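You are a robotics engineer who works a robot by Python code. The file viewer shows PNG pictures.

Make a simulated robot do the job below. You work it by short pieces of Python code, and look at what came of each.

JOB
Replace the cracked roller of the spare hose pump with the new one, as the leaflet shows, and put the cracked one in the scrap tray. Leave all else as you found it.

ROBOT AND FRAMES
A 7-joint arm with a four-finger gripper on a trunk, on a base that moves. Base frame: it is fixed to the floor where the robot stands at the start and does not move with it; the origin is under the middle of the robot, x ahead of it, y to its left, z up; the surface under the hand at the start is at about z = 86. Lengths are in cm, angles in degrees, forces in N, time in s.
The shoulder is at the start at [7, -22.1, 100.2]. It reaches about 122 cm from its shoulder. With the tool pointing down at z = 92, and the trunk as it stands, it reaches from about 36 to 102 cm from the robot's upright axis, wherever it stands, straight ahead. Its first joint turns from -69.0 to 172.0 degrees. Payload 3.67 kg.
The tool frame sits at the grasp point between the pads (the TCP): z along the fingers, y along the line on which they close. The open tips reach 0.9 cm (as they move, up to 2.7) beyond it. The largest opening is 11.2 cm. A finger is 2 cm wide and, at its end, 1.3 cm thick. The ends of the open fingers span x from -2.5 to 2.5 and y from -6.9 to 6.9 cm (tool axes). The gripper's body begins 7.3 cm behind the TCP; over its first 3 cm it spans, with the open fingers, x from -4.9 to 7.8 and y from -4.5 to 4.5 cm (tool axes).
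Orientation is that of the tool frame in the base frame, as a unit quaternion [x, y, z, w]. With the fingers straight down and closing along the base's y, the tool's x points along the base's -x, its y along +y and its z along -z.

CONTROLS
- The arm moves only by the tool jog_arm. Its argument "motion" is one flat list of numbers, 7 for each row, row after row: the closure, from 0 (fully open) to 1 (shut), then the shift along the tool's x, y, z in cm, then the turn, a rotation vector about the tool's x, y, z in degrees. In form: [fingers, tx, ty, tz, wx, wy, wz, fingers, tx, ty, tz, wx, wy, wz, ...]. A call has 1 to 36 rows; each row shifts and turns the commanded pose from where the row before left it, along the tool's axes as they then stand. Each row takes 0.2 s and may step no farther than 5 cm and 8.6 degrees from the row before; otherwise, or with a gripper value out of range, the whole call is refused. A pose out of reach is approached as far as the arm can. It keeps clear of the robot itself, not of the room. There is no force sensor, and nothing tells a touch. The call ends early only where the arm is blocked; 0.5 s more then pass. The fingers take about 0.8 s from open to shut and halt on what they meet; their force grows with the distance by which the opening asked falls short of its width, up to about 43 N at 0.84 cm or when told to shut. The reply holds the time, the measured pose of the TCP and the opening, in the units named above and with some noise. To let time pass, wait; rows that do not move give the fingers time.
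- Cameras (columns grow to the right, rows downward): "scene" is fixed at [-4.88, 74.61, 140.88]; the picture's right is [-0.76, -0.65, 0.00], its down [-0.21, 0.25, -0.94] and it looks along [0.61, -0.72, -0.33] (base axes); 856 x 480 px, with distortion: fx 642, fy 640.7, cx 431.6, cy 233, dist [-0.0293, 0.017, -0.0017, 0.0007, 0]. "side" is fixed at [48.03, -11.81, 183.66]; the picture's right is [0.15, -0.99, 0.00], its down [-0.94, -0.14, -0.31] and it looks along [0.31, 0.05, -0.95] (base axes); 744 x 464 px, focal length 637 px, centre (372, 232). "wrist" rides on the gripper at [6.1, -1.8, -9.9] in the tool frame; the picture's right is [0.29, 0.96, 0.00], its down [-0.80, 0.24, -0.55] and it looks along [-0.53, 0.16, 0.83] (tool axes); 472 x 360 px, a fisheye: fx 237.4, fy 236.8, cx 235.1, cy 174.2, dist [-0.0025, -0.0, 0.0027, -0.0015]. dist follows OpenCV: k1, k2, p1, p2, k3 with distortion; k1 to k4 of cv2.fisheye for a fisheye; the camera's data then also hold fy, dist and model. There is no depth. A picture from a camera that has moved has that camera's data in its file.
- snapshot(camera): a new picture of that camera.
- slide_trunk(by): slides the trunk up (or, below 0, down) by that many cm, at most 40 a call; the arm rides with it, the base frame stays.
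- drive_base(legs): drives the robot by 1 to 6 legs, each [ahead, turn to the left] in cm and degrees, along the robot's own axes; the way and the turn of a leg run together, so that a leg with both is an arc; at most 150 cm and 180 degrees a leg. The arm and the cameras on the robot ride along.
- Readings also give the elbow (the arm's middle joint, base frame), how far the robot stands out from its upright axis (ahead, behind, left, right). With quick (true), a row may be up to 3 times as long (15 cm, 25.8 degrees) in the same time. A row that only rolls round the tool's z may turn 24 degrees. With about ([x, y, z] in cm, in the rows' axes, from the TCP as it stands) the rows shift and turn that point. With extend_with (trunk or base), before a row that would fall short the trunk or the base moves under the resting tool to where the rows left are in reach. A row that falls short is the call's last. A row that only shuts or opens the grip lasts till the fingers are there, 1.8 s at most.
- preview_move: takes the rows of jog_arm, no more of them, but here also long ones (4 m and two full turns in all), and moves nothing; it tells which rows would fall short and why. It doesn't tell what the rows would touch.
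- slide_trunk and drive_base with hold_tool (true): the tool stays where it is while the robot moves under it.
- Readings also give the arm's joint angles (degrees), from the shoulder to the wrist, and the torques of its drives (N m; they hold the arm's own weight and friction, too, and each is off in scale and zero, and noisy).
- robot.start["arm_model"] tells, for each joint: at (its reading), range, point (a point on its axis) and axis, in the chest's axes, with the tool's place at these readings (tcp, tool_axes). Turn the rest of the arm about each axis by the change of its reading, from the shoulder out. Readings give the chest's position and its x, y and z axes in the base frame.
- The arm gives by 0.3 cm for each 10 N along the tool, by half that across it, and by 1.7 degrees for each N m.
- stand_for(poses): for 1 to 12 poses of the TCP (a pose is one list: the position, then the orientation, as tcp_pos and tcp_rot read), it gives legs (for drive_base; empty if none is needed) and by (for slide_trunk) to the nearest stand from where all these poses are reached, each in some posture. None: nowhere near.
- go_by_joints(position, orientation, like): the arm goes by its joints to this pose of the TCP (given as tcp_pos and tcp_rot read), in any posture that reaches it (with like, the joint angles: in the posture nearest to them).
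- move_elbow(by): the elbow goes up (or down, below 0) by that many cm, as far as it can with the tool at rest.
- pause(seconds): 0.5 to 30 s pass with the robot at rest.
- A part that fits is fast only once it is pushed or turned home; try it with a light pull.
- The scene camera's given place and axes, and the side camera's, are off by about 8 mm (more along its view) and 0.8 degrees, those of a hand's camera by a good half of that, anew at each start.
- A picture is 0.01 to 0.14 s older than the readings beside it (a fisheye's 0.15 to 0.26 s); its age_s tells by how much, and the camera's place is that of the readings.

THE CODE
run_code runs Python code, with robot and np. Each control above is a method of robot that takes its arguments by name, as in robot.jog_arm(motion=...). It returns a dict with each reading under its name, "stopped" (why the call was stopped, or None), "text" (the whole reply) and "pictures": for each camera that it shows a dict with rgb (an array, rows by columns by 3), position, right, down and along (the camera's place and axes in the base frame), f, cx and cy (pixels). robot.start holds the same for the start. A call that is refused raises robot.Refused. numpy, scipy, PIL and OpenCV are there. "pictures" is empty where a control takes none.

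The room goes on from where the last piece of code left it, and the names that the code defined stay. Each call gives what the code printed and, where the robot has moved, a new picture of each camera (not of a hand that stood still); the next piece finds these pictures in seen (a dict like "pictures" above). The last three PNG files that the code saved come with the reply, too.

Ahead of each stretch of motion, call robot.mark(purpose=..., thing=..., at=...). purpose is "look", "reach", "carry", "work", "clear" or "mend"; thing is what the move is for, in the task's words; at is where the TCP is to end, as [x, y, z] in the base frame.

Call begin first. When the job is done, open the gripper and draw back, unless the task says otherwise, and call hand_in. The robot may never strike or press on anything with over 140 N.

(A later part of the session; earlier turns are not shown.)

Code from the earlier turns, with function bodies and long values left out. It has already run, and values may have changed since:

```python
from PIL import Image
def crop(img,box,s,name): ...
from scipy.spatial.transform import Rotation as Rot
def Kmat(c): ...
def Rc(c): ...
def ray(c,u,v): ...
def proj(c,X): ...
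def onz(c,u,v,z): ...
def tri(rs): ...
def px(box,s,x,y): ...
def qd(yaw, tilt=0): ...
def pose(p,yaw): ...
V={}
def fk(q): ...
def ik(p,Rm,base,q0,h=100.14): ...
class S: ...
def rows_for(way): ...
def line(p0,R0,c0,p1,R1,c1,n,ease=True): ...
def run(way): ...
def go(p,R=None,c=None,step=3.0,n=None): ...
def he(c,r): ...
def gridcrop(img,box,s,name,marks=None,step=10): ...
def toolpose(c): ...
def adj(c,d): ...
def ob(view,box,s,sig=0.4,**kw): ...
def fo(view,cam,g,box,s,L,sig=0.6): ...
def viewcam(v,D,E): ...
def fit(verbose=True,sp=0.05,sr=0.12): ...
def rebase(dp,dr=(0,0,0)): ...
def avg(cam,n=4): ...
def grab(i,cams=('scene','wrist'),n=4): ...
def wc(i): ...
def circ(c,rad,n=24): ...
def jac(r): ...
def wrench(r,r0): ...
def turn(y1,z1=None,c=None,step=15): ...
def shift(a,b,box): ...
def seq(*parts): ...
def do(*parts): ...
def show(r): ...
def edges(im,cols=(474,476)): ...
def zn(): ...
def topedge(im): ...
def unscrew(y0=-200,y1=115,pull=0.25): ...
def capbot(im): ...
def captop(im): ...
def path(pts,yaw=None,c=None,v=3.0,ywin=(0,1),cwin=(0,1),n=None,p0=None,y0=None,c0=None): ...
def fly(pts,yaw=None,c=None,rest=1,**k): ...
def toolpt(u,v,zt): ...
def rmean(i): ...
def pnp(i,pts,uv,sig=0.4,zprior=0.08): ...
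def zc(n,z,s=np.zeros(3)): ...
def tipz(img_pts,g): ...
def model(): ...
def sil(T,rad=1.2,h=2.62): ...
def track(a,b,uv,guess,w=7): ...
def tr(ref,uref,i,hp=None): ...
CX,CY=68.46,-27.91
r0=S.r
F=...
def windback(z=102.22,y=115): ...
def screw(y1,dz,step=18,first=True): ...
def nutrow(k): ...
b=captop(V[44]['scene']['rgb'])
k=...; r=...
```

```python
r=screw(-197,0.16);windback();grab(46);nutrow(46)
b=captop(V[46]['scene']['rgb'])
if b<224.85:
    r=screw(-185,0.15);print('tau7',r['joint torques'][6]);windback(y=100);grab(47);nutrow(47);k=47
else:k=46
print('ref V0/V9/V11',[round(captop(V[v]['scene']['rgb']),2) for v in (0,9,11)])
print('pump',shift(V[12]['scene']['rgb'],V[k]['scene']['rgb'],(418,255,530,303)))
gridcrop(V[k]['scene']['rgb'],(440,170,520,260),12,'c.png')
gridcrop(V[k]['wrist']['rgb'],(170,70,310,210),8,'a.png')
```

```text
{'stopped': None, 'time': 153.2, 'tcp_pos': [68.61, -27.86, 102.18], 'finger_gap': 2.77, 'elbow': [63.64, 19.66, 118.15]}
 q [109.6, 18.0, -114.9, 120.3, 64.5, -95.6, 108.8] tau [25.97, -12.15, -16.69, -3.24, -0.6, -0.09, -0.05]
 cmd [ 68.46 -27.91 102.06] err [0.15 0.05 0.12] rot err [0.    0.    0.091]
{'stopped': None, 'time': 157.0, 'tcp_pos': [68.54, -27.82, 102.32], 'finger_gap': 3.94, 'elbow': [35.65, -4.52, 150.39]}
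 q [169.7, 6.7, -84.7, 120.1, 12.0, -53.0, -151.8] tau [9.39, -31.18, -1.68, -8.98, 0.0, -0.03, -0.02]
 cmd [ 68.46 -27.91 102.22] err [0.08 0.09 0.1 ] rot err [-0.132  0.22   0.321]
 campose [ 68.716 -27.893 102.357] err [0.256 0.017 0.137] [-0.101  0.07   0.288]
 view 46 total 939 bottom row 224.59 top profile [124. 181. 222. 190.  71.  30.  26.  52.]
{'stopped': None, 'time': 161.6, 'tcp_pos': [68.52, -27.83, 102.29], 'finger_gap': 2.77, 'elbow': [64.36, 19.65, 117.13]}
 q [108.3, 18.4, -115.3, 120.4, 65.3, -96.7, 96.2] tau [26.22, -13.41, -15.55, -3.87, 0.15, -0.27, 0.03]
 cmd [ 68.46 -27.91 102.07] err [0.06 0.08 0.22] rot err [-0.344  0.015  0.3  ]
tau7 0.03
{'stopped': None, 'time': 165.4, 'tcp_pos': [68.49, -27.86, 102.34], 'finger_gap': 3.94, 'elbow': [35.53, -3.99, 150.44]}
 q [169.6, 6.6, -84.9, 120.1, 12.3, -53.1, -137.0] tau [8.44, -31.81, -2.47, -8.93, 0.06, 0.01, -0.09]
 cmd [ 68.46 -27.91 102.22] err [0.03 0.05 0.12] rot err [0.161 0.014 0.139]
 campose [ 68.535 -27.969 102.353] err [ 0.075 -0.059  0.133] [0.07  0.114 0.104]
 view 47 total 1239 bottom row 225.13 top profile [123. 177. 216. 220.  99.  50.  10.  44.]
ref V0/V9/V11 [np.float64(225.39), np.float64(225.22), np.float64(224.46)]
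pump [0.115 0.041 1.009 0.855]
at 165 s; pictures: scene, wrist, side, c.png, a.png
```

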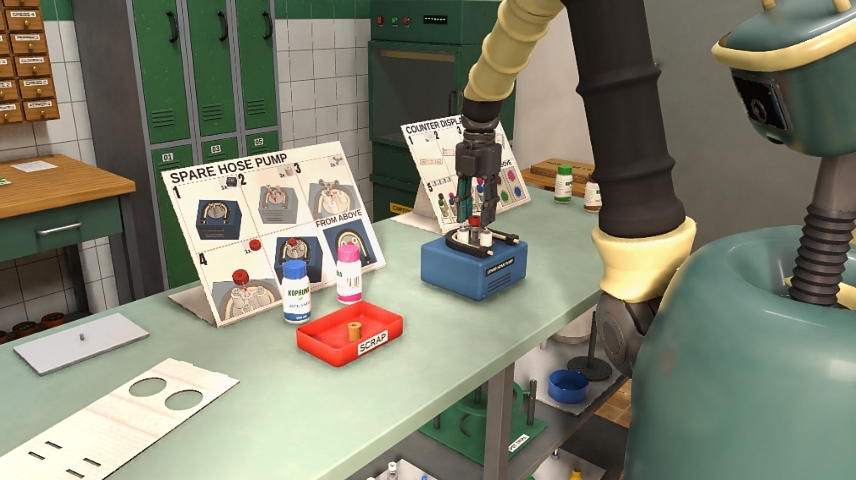

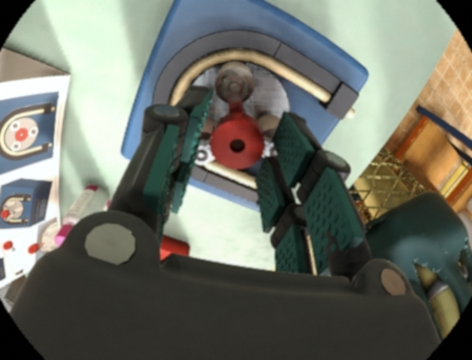

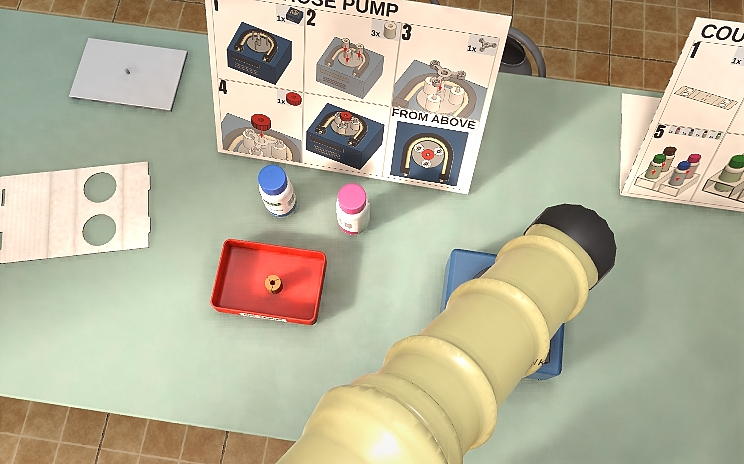

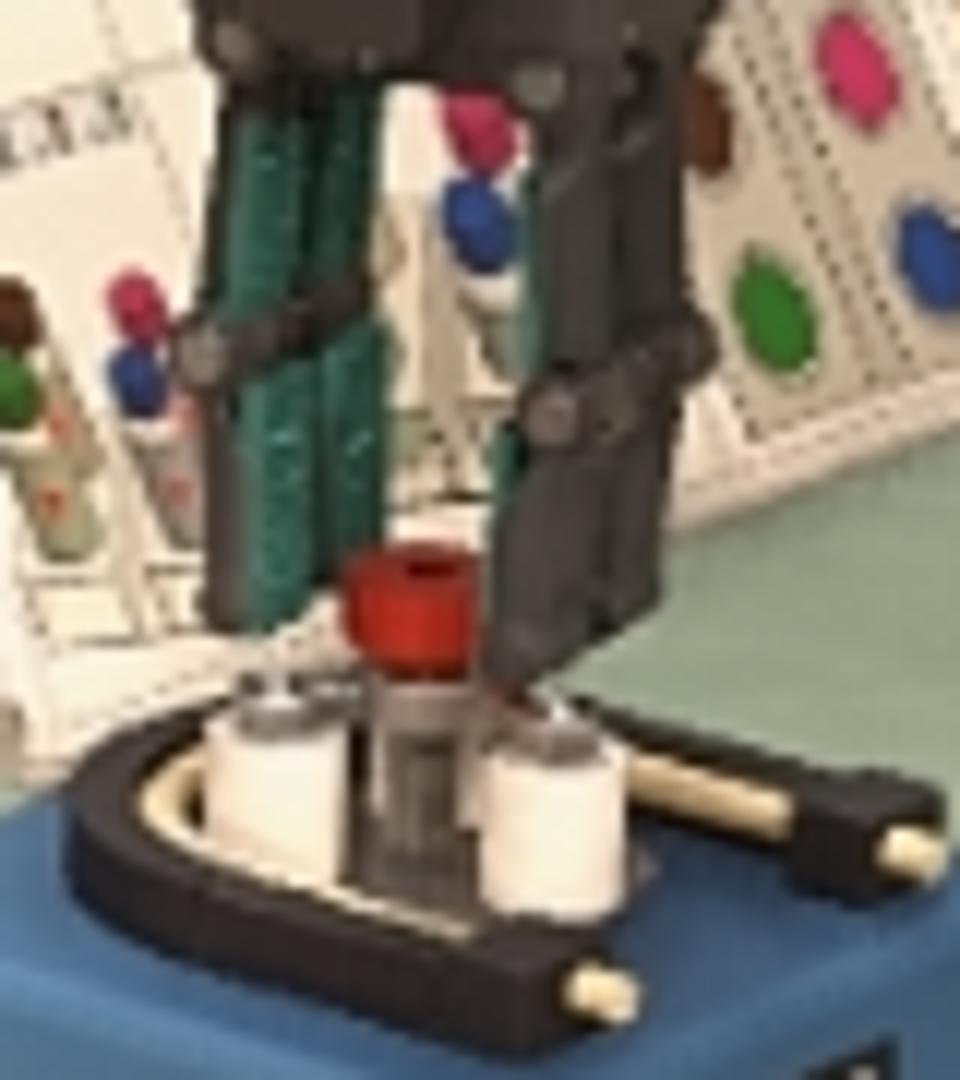

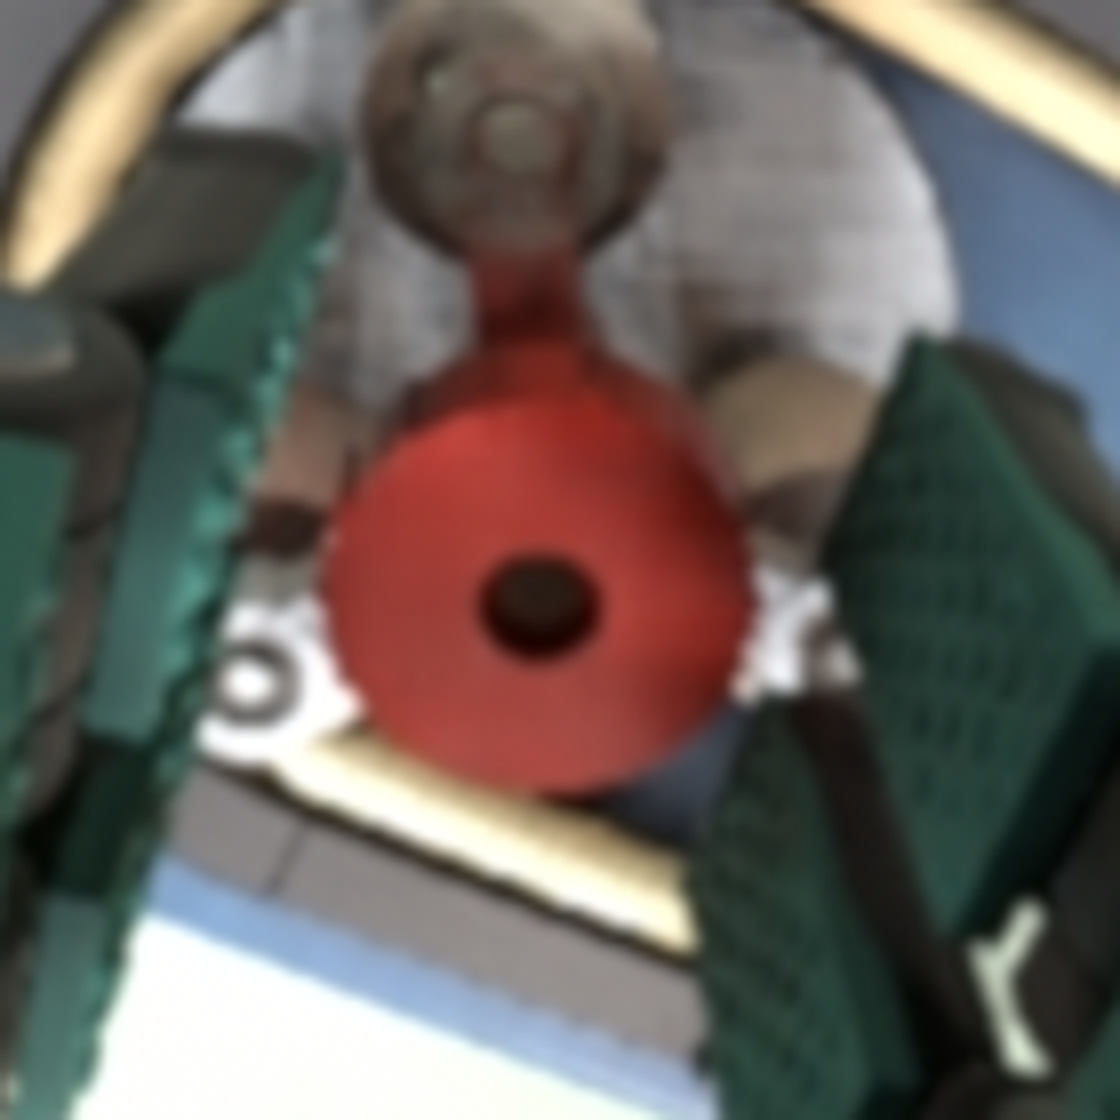

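```python
def yawlag(r): return np.degrees((Rot.from_quat(r['tcp_rot'])*S.R.inv()).as_rotvec())[2]
robot.mark(purpose='work',thing='red nut (screw home)',at=[CX,CY,102.0])
r=do(('to',[CX,CY,102.05],None,None,1),('grip',0.795),('turn',15,102.0,15),('rest',1));S.tot+=85
print('total',S.tot,'tau7',r['joint torques'][6],'lag',yawlag(r))
while r['joint torques'][6]<0.22 and yawlag(r)<0.9 and S.yaw>-150 and not r['stopped']:
    r=do(('turn',S.yaw-20,S.p[2]-0.007,10));S.tot+=20
    print('total',S.tot,'tau7',r['joint torques'][6],'lag',yawlag(r))
grab(48)
gridcrop(V[48]['scene']['rgb'],(440,170,520,260),12,'c.png')
gridcrop(V[48]['wrist']['rgb'],(170,70,310,210),8,'a.png')
```

```text
{'stopped': None, 'time': 167.6, 'tcp_pos': [68.45, -27.98, 102.28], 'finger_gap': 2.81, 'elbow': [46.76, 11.07, 142.29]}
 q [145.4, 7.4, -98.0, 120.2, 39.7, -64.3, -79.2] tau [18.51, -24.39, -9.83, -7.33, 0.13, 0.19, -0.03]
 cmd [ 68.46 -27.91 102.  ] err [-0.01 -0.07  0.28] rot err [-0.129  0.099  0.174]
total 1324 tau7 -0.03 lag 0.1741380245156427
{'stopped': None, 'time': 168.4, 'tcp_pos': [68.44, -27.97, 102.27], 'finger_gap': 2.81, 'elbow': [49.25, 13.28, 139.91]}
 q [140.2, 8.2, -100.9, 120.3, 44.6, -68.2, -63.9] tau [21.17, -22.69, -11.16, -6.9, 0.08, 0.17, -0.11]
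 cmd [ 68.46  -27.91  101.993] err [-0.02  -0.06   0.277] rot err [ 0.114 -0.005  0.185]
total 1344 tau7 -0.11 lag 0.18517224958117914
{'stopped': None, 'time': 169.1, 'tcp_pos': [68.43, -27.95, 102.26], 'finger_gap': 2.81, 'elbow': [51.69, 15.51, 136.91]}
 q [135.4, 9.2, -103.4, 120.3, 48.5, -71.9, -47.8] tau [22.11, -21.25, -11.74, -6.06, 0.09, 0.14, -0.16]
 cmd [ 68.46  -27.91  101.986] err [-0.03  -0.04   0.274] rot err [-0.025 -0.112  0.178]
total 1364 tau7 -0.16 lag 0.17845050312416533
{'stopped': None, 'time': 169.8, 'tcp_pos': [68.43, -27.93, 102.26], 'finger_gap': 2.81, 'elbow': [54.28, 17.27, 133.56]}
 q [130.4, 10.5, -105.9, 120.3, 52.2, -76.3, -31.4] tau [23.28, -20.4, -13.63, -6.73, 0.02, 0.37, -0.11]
 cmd [ 68.46  -27.91  101.979] err [-0.03  -0.02   0.281] rot err [ 0.212 -0.088  0.078]
total 1384 tau7 -0.11 lag 0.07764848755562251
{'stopped': None, 'time': 170.5, 'tcp_pos': [68.45, -27.82, 102.22], 'finger_gap': 2.81, 'elbow': [56.4, 18.45, 130.91]}
 q [126.1, 11.7, -107.9, 120.4, 55.2, -79.9, -14.2] tau [24.75, -18.03, -14.15, -5.73, 0.18, 0.21, -0.19]
 cmd [ 68.46  -27.91  101.972] err [-0.01   0.09   0.248] rot err [ 0.07  -0.316  0.224]
total 1404 tau7 -0.19 lag 0.2244913501033164
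{'stopped': None, 'time': 171.2, 'tcp_pos': [68.47, -27.8, 102.21], 'finger_gap': 2.81, 'elbow': [58.17, 19.19, 127.91]}
 q [121.9, 13.1, -109.8, 120.4, 57.7, -83.7, 3.3] tau [25.44, -17.11, -15.32, -5.25, 0.29, 0.2, -0.29]
 cmd [ 68.46  -27.91  101.965] err [0.01  0.11  0.245] rot err [ 0.007 -0.162  0.106]
total 1424 tau7 -0.29 lag 0.1057962238316924
{'stopped': None, 'time': 171.9, 'tcp_pos': [68.49, -27.8, 102.21], 'finger_gap': 2.81, 'elbow': [59.97, 19.58, 124.62]}
 q [118.0, 14.5, -111.6, 120.3, 60.1, -87.6, 20.7] tau [26.24, -15.99, -16.33, -5.44, 0.22, 0.35, -0.01]
 cmd [ 68.46  -27.91  101.958] err [0.03  0.11  0.252] rot err [ 0.23  -0.112  0.459]
total 1444 tau7 -0.01 lag 0.4585390149170144
{'stopped': None, 'time': 172.6, 'tcp_pos': [68.56, -27.93, 102.12], 'finger_gap': 2.75, 'elbow': [61.56, 19.46, 121.86]}
 q [114.6, 15.9, -113.1, 120.2, 62.0, -91.1, 39.1] tau [25.65, -14.21, -16.8, -4.73, -0.06, 0.62, -0.1]
 cmd [ 68.46  -27.91  101.951] err [ 0.1   -0.02   0.169] rot err [ 0.106 -0.203  0.282]
total 1464 tau7 -0.1 lag 0.28228425599496676
{'stopped': None, 'time': 173.3, 'tcp_pos': [68.53, -27.98, 102.12], 'finger_gap': 2.79, 'elbow': [63.05, 19.83, 118.65]}
 q [110.6, 17.7, -114.8, 120.0, 63.7, -95.1, 56.8] tau [27.32, -14.11, -16.67, -4.99, 0.74, 0.15, -0.1]
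 cmd [ 68.46  -27.91  101.944] err [ 0.07  -0.07   0.176] rot err [0.184 0.178 0.385]
total 1484 tau7 -0.1 lag 0.3846011443515824
{'stopped': None, 'time': 174.1, 'tcp_pos': [68.51, -27.82, 102.15], 'finger_gap': 2.79, 'elbow': [63.21, 19.62, 118.56]}
 q [110.5, 17.7, -114.5, 120.3, 64.1, -94.8, 76.2] tau [25.51, -13.37, -17.02, -4.4, 0.76, 0.29, 0.33]
 cmd [ 68.46  -27.91  101.937] err [0.05  0.09  0.213] rot err [-0.129  0.099  0.985]
total 1504 tau7 0.33 lag 0.9846272021643352
 campose [ 68.465 -27.952 102.213] err [ 0.005 -0.042  0.276] [0.044 0.055 1.026]
at 174 s; pictures: scene, wrist, side, c.png, a.png
```

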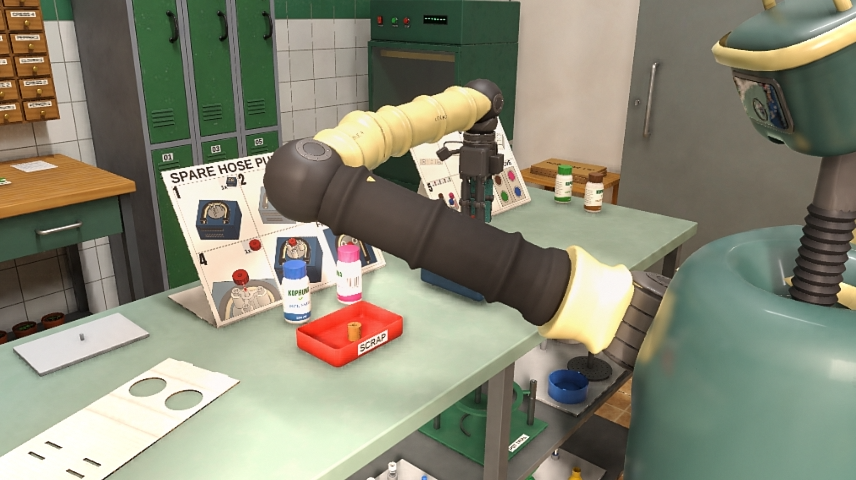

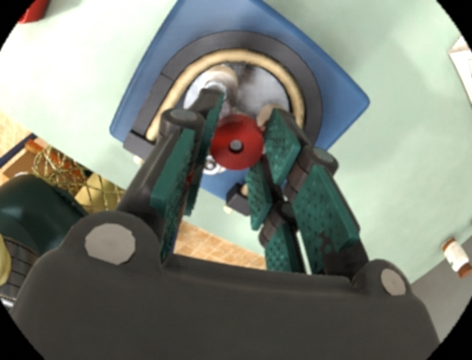

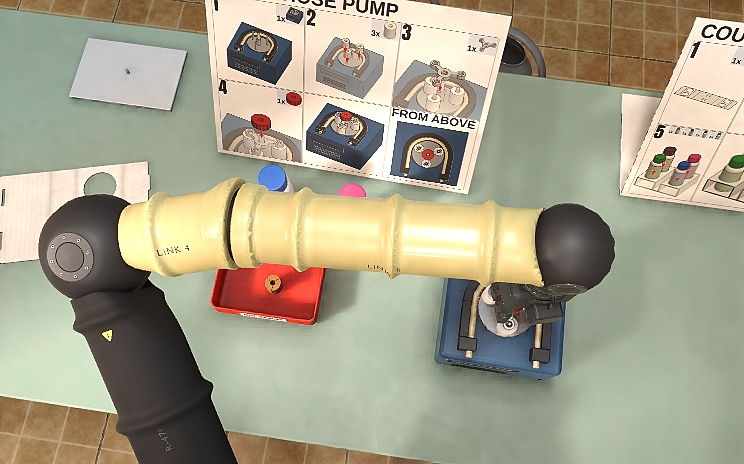

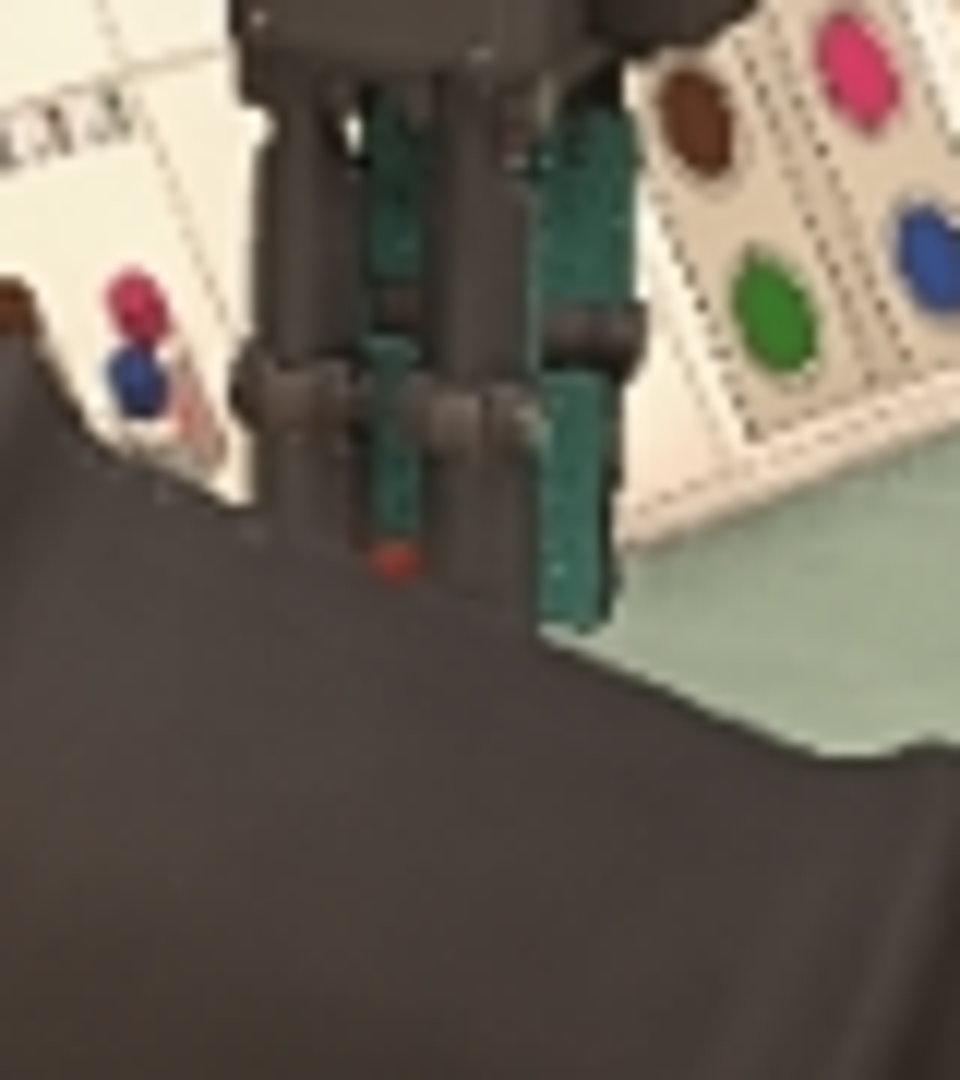

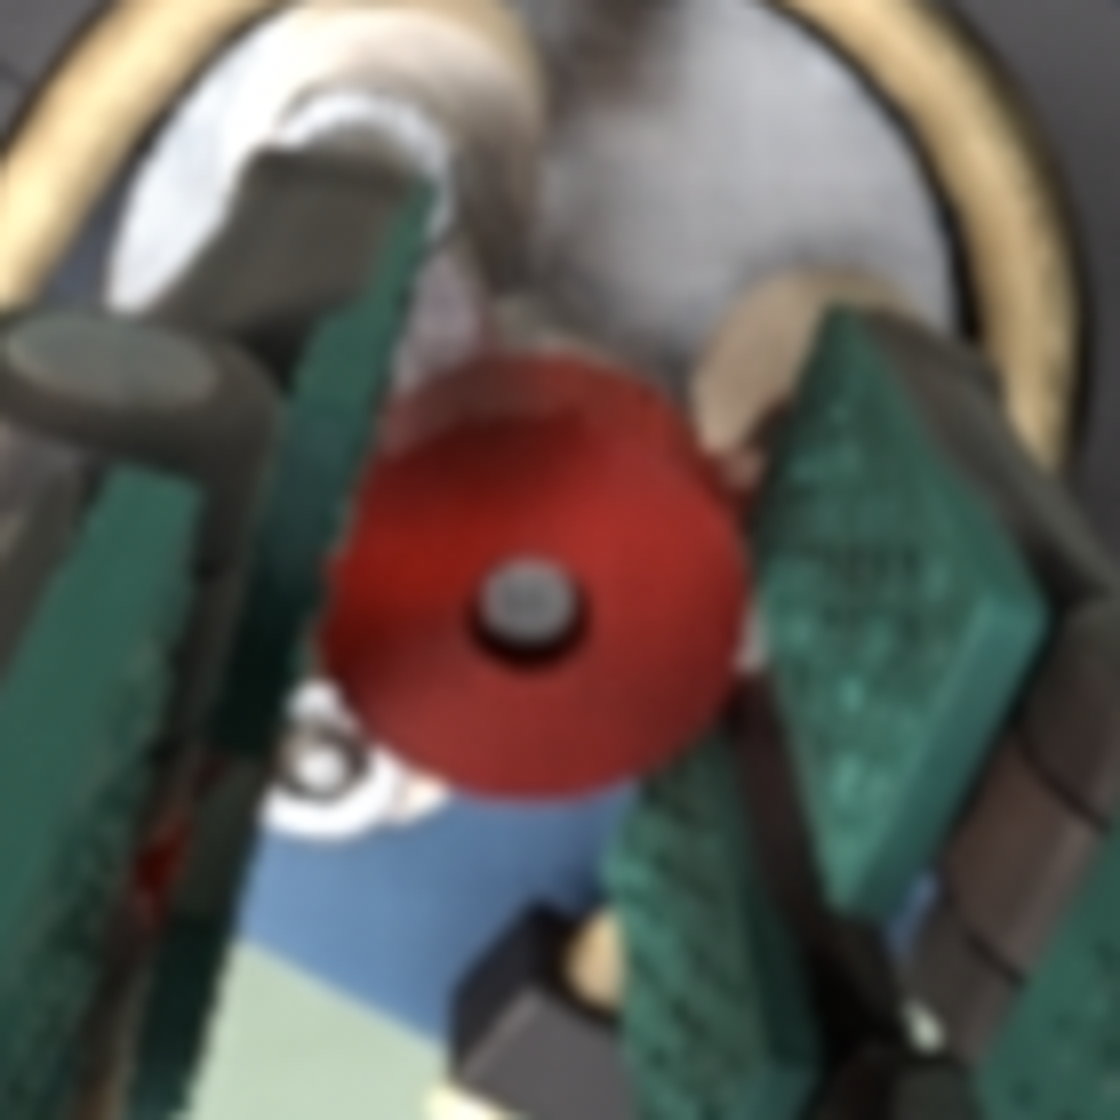

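```python
def pumpside(tag):
    im=avg('side',4)['rgb'];print(tag,'front-left',shift(V[38]['side']['rgb'],im,(430,335,480,372))[:2],'front-right',shift(V[38]['side']['rgb'],im,(525,342,568,382))[:2])
pumpside('now')
print('vs start',shift(V[0]['side']['rgb'],V[38]['side']['rgb'],(430,335,480,372))[:2])
robot.mark(purpose='work',thing='red nut (snug)',at=[CX,CY,101.95])
r=do(('grip',0.86),('turn',S.yaw-1.0,S.p[2],1),('rest',1))
print('tau7',r['joint torques'][6],'lag',yawlag(r));pumpside('after')
```

```text
now front-left [-0.196 -0.05 ] front-right [-0.412  0.409]
vs start [ 0.758 -0.017]
{'stopped': None, 'time': 175.1, 'tcp_pos': [68.5, -27.82, 102.15], 'finger_gap': 2.79, 'elbow': [63.32, 19.39, 118.41]}
 q [110.4, 17.7, -114.5, 120.3, 64.1, -94.9, 77.1] tau [26.59, -13.27, -17.05, -4.11, 0.52, 0.32, 0.65]
 cmd [ 68.46  -27.91  101.937] err [0.04  0.09  0.213] rot err [0.    0.    1.174]
tau7 0.65 lag 1.1741381406651252
after front-left [-0.196 -0.063] front-right [-0.419  0.413]
at 175 s; pictures: scene, wrist, side
```

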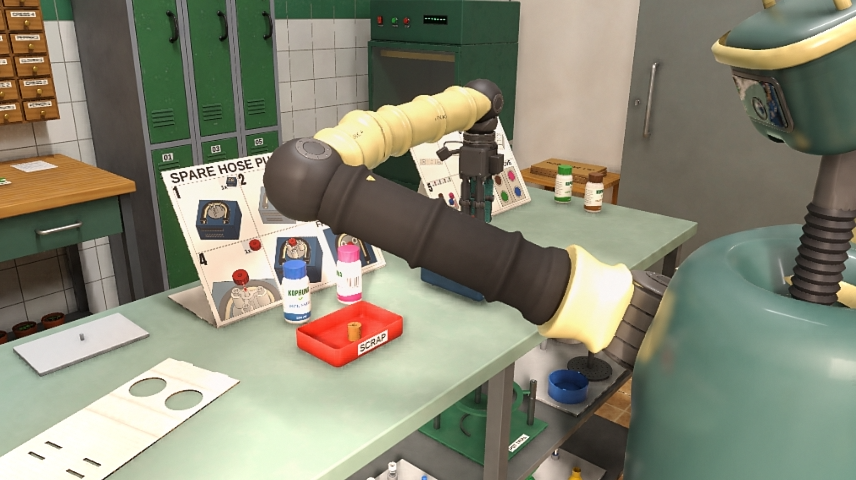

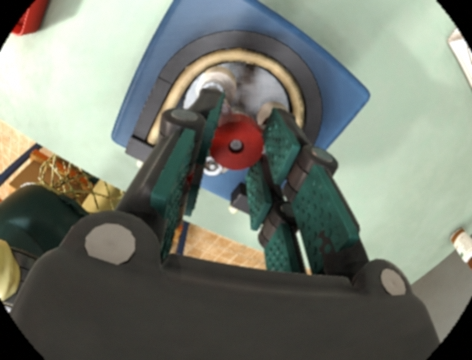

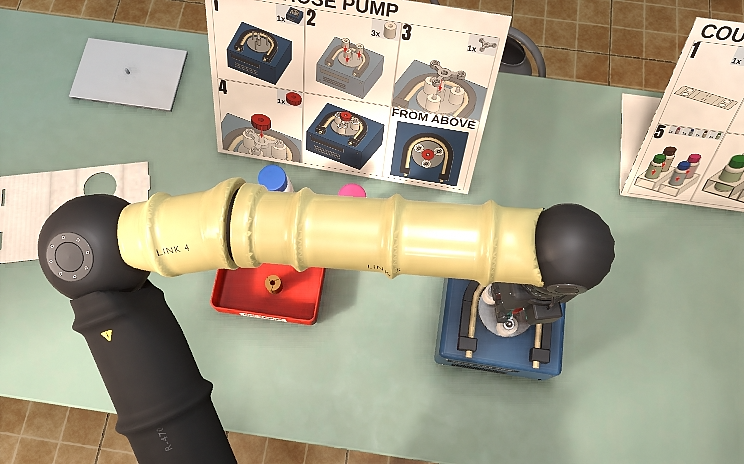

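```python
r0=S.r
robot.mark(purpose='work',thing='red nut (light pull to check)',at=[CX,CY,102.45])
r=do(('to',[CX,CY,102.45],S.yaw+0.8,None,2),('rest',1));print(wrench(r,r0),r['tcp_pos'][2]-r0['tcp_pos'][2])
```

```text
{'stopped': None, 'time': 175.9, 'tcp_pos': [68.5, -27.81, 102.15], 'finger_gap': 2.79, 'elbow': [63.27, 19.7, 118.9]}
 q [110.4, 17.6, -114.6, 120.3, 64.0, -94.9, 77.2] tau [27.31, -15.97, -21.38, -6.21, -0.02, -0.38, 0.07]
 cmd [ 68.46 -27.91 102.45] err [ 0.04  0.1  -0.3 ] rot err [-0.015  0.114  0.261]
[-1.55   1.667 11.562  0.272  0.287  0.573] 0.0
at 176 s; pictures: scene, wrist, side
```

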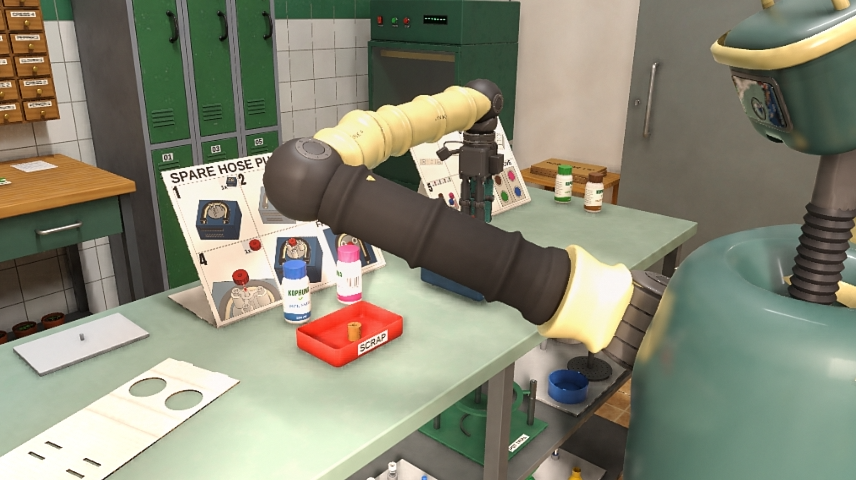

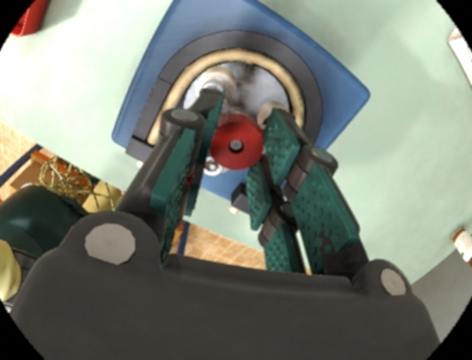

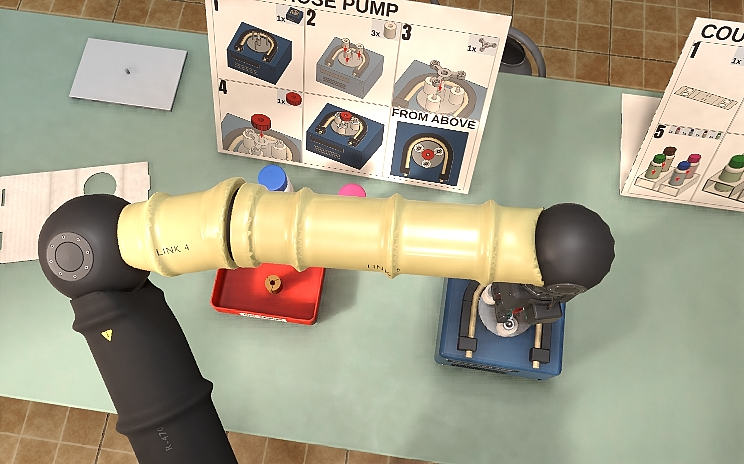

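```python
robot.mark(purpose='clear',thing='red nut',at=[65.5,-28,119])
r=do(('to',[CX,CY,102.2],None,None,1),('grip',0.6))
r=fly([[CX,CY,106.5],[67.5,-28,113],[65.5,-28,119]],yaw=-10,c=0.0,v=2.0,ywin=(0.1,1.0),cwin=(0.25,0.8),rest=1)
grab(49,('scene','wrist','side'),8);nutrow(49);nutrow(0)
ims=[Image.fromarray(V[v]['scene']['rgb']).crop((440,205,525,260)).resize((680,440),Image.BICUBIC) for v in (0,49)]
o=Image.new('RGB',(1360,440));[o.paste(i,(680*k,0)) for k,i in enumerate(ims)];o.save('a.png')
gridcrop(V[49]['wrist']['rgb'],(150,15,310,165),7,'b.png')
for n,b in dict(pump=(418,255,530,303),tray=(295,335,400,368),blue=(280,258,312,325),pink=(335,244,364,300),leaflet=(160,160,260,320),plate=(10,340,60,378),card=(110,360,240,420)).items():
    print(n,shift(V[0]['scene']['rgb'],V[49]['scene']['rgb'],b)[:2])
```

```text
{'stopped': None, 'time': 176.7, 'tcp_pos': [68.44, -27.95, 102.35], 'finger_gap': 4.41, 'elbow': [63.21, 19.58, 118.71]}
 q [110.6, 17.7, -114.7, 120.2, 63.8, -94.9, 77.2] tau [26.92, -13.31, -17.19, -4.29, -0.11, -0.05, -0.04]
 cmd [ 68.46 -27.91 102.2 ] err [-0.02 -0.04  0.15] rot err [0.099 0.128 0.261]
{'stopped': None, 'time': 181.3, 'tcp_pos': [65.58, -27.98, 119.02], 'finger_gap': 11.2, 'elbow': [37.82, 11.26, 146.93]}
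 q [151.9, -0.7, -105.4, 110.2, 27.2, -79.9, -47.2] tau [14.99, -23.24, -8.89, -9.21, 0.02, -0.01, -0.07]
 cmd [ 65.5 -28.  119. ] err [0.08 0.02 0.02] rot err [0.02  0.228 0.13 ]
 campose [ 65.467 -28.156 119.197] err [-0.033 -0.156  0.197] [0.035 0.12  0.161]
 view 49 total 1504 bottom row 225.36 top profile [138. 196. 234. 231. 192.  96.  32.  45.]
 view 0 total 1504 bottom row 225.39 top profile [128. 184. 223. 218. 195.  87.  48.  40.]
pump [ 0.015 -0.094]
tray [ 0.014 -0.018]
blue [-0.019  0.001]
pink [ 0.04  -0.006]
leaflet [-0.013 -0.002]
plate [-0.533  0.136]
card [-0.046 -0.042]
at 181 s; pictures: scene, wrist, side, a.png, b.png
```

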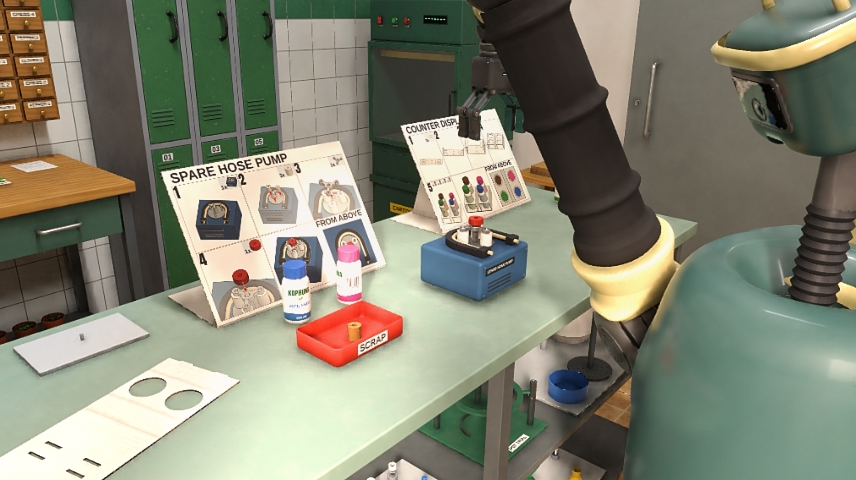

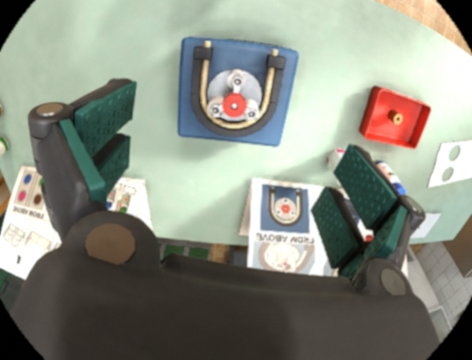

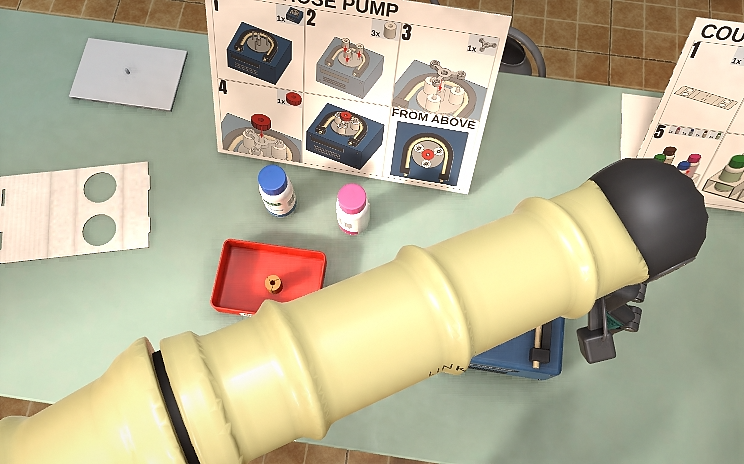

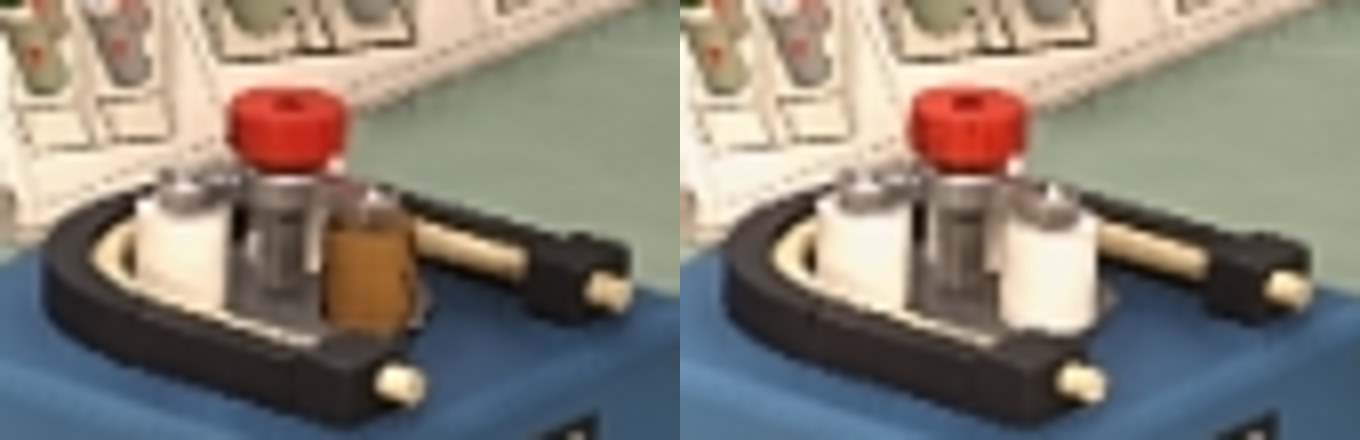

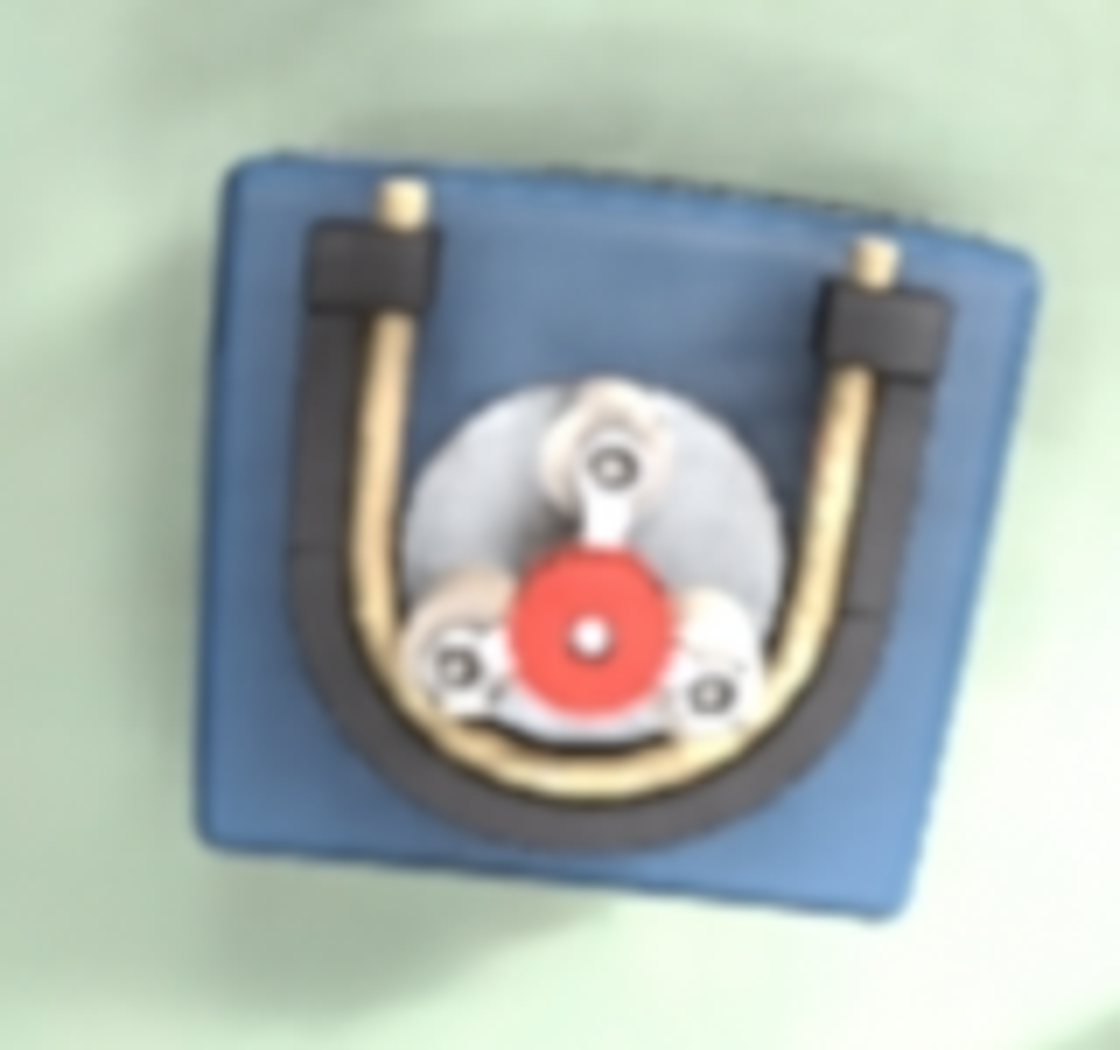

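Request:
hand_in()

```text
Handed in.
```

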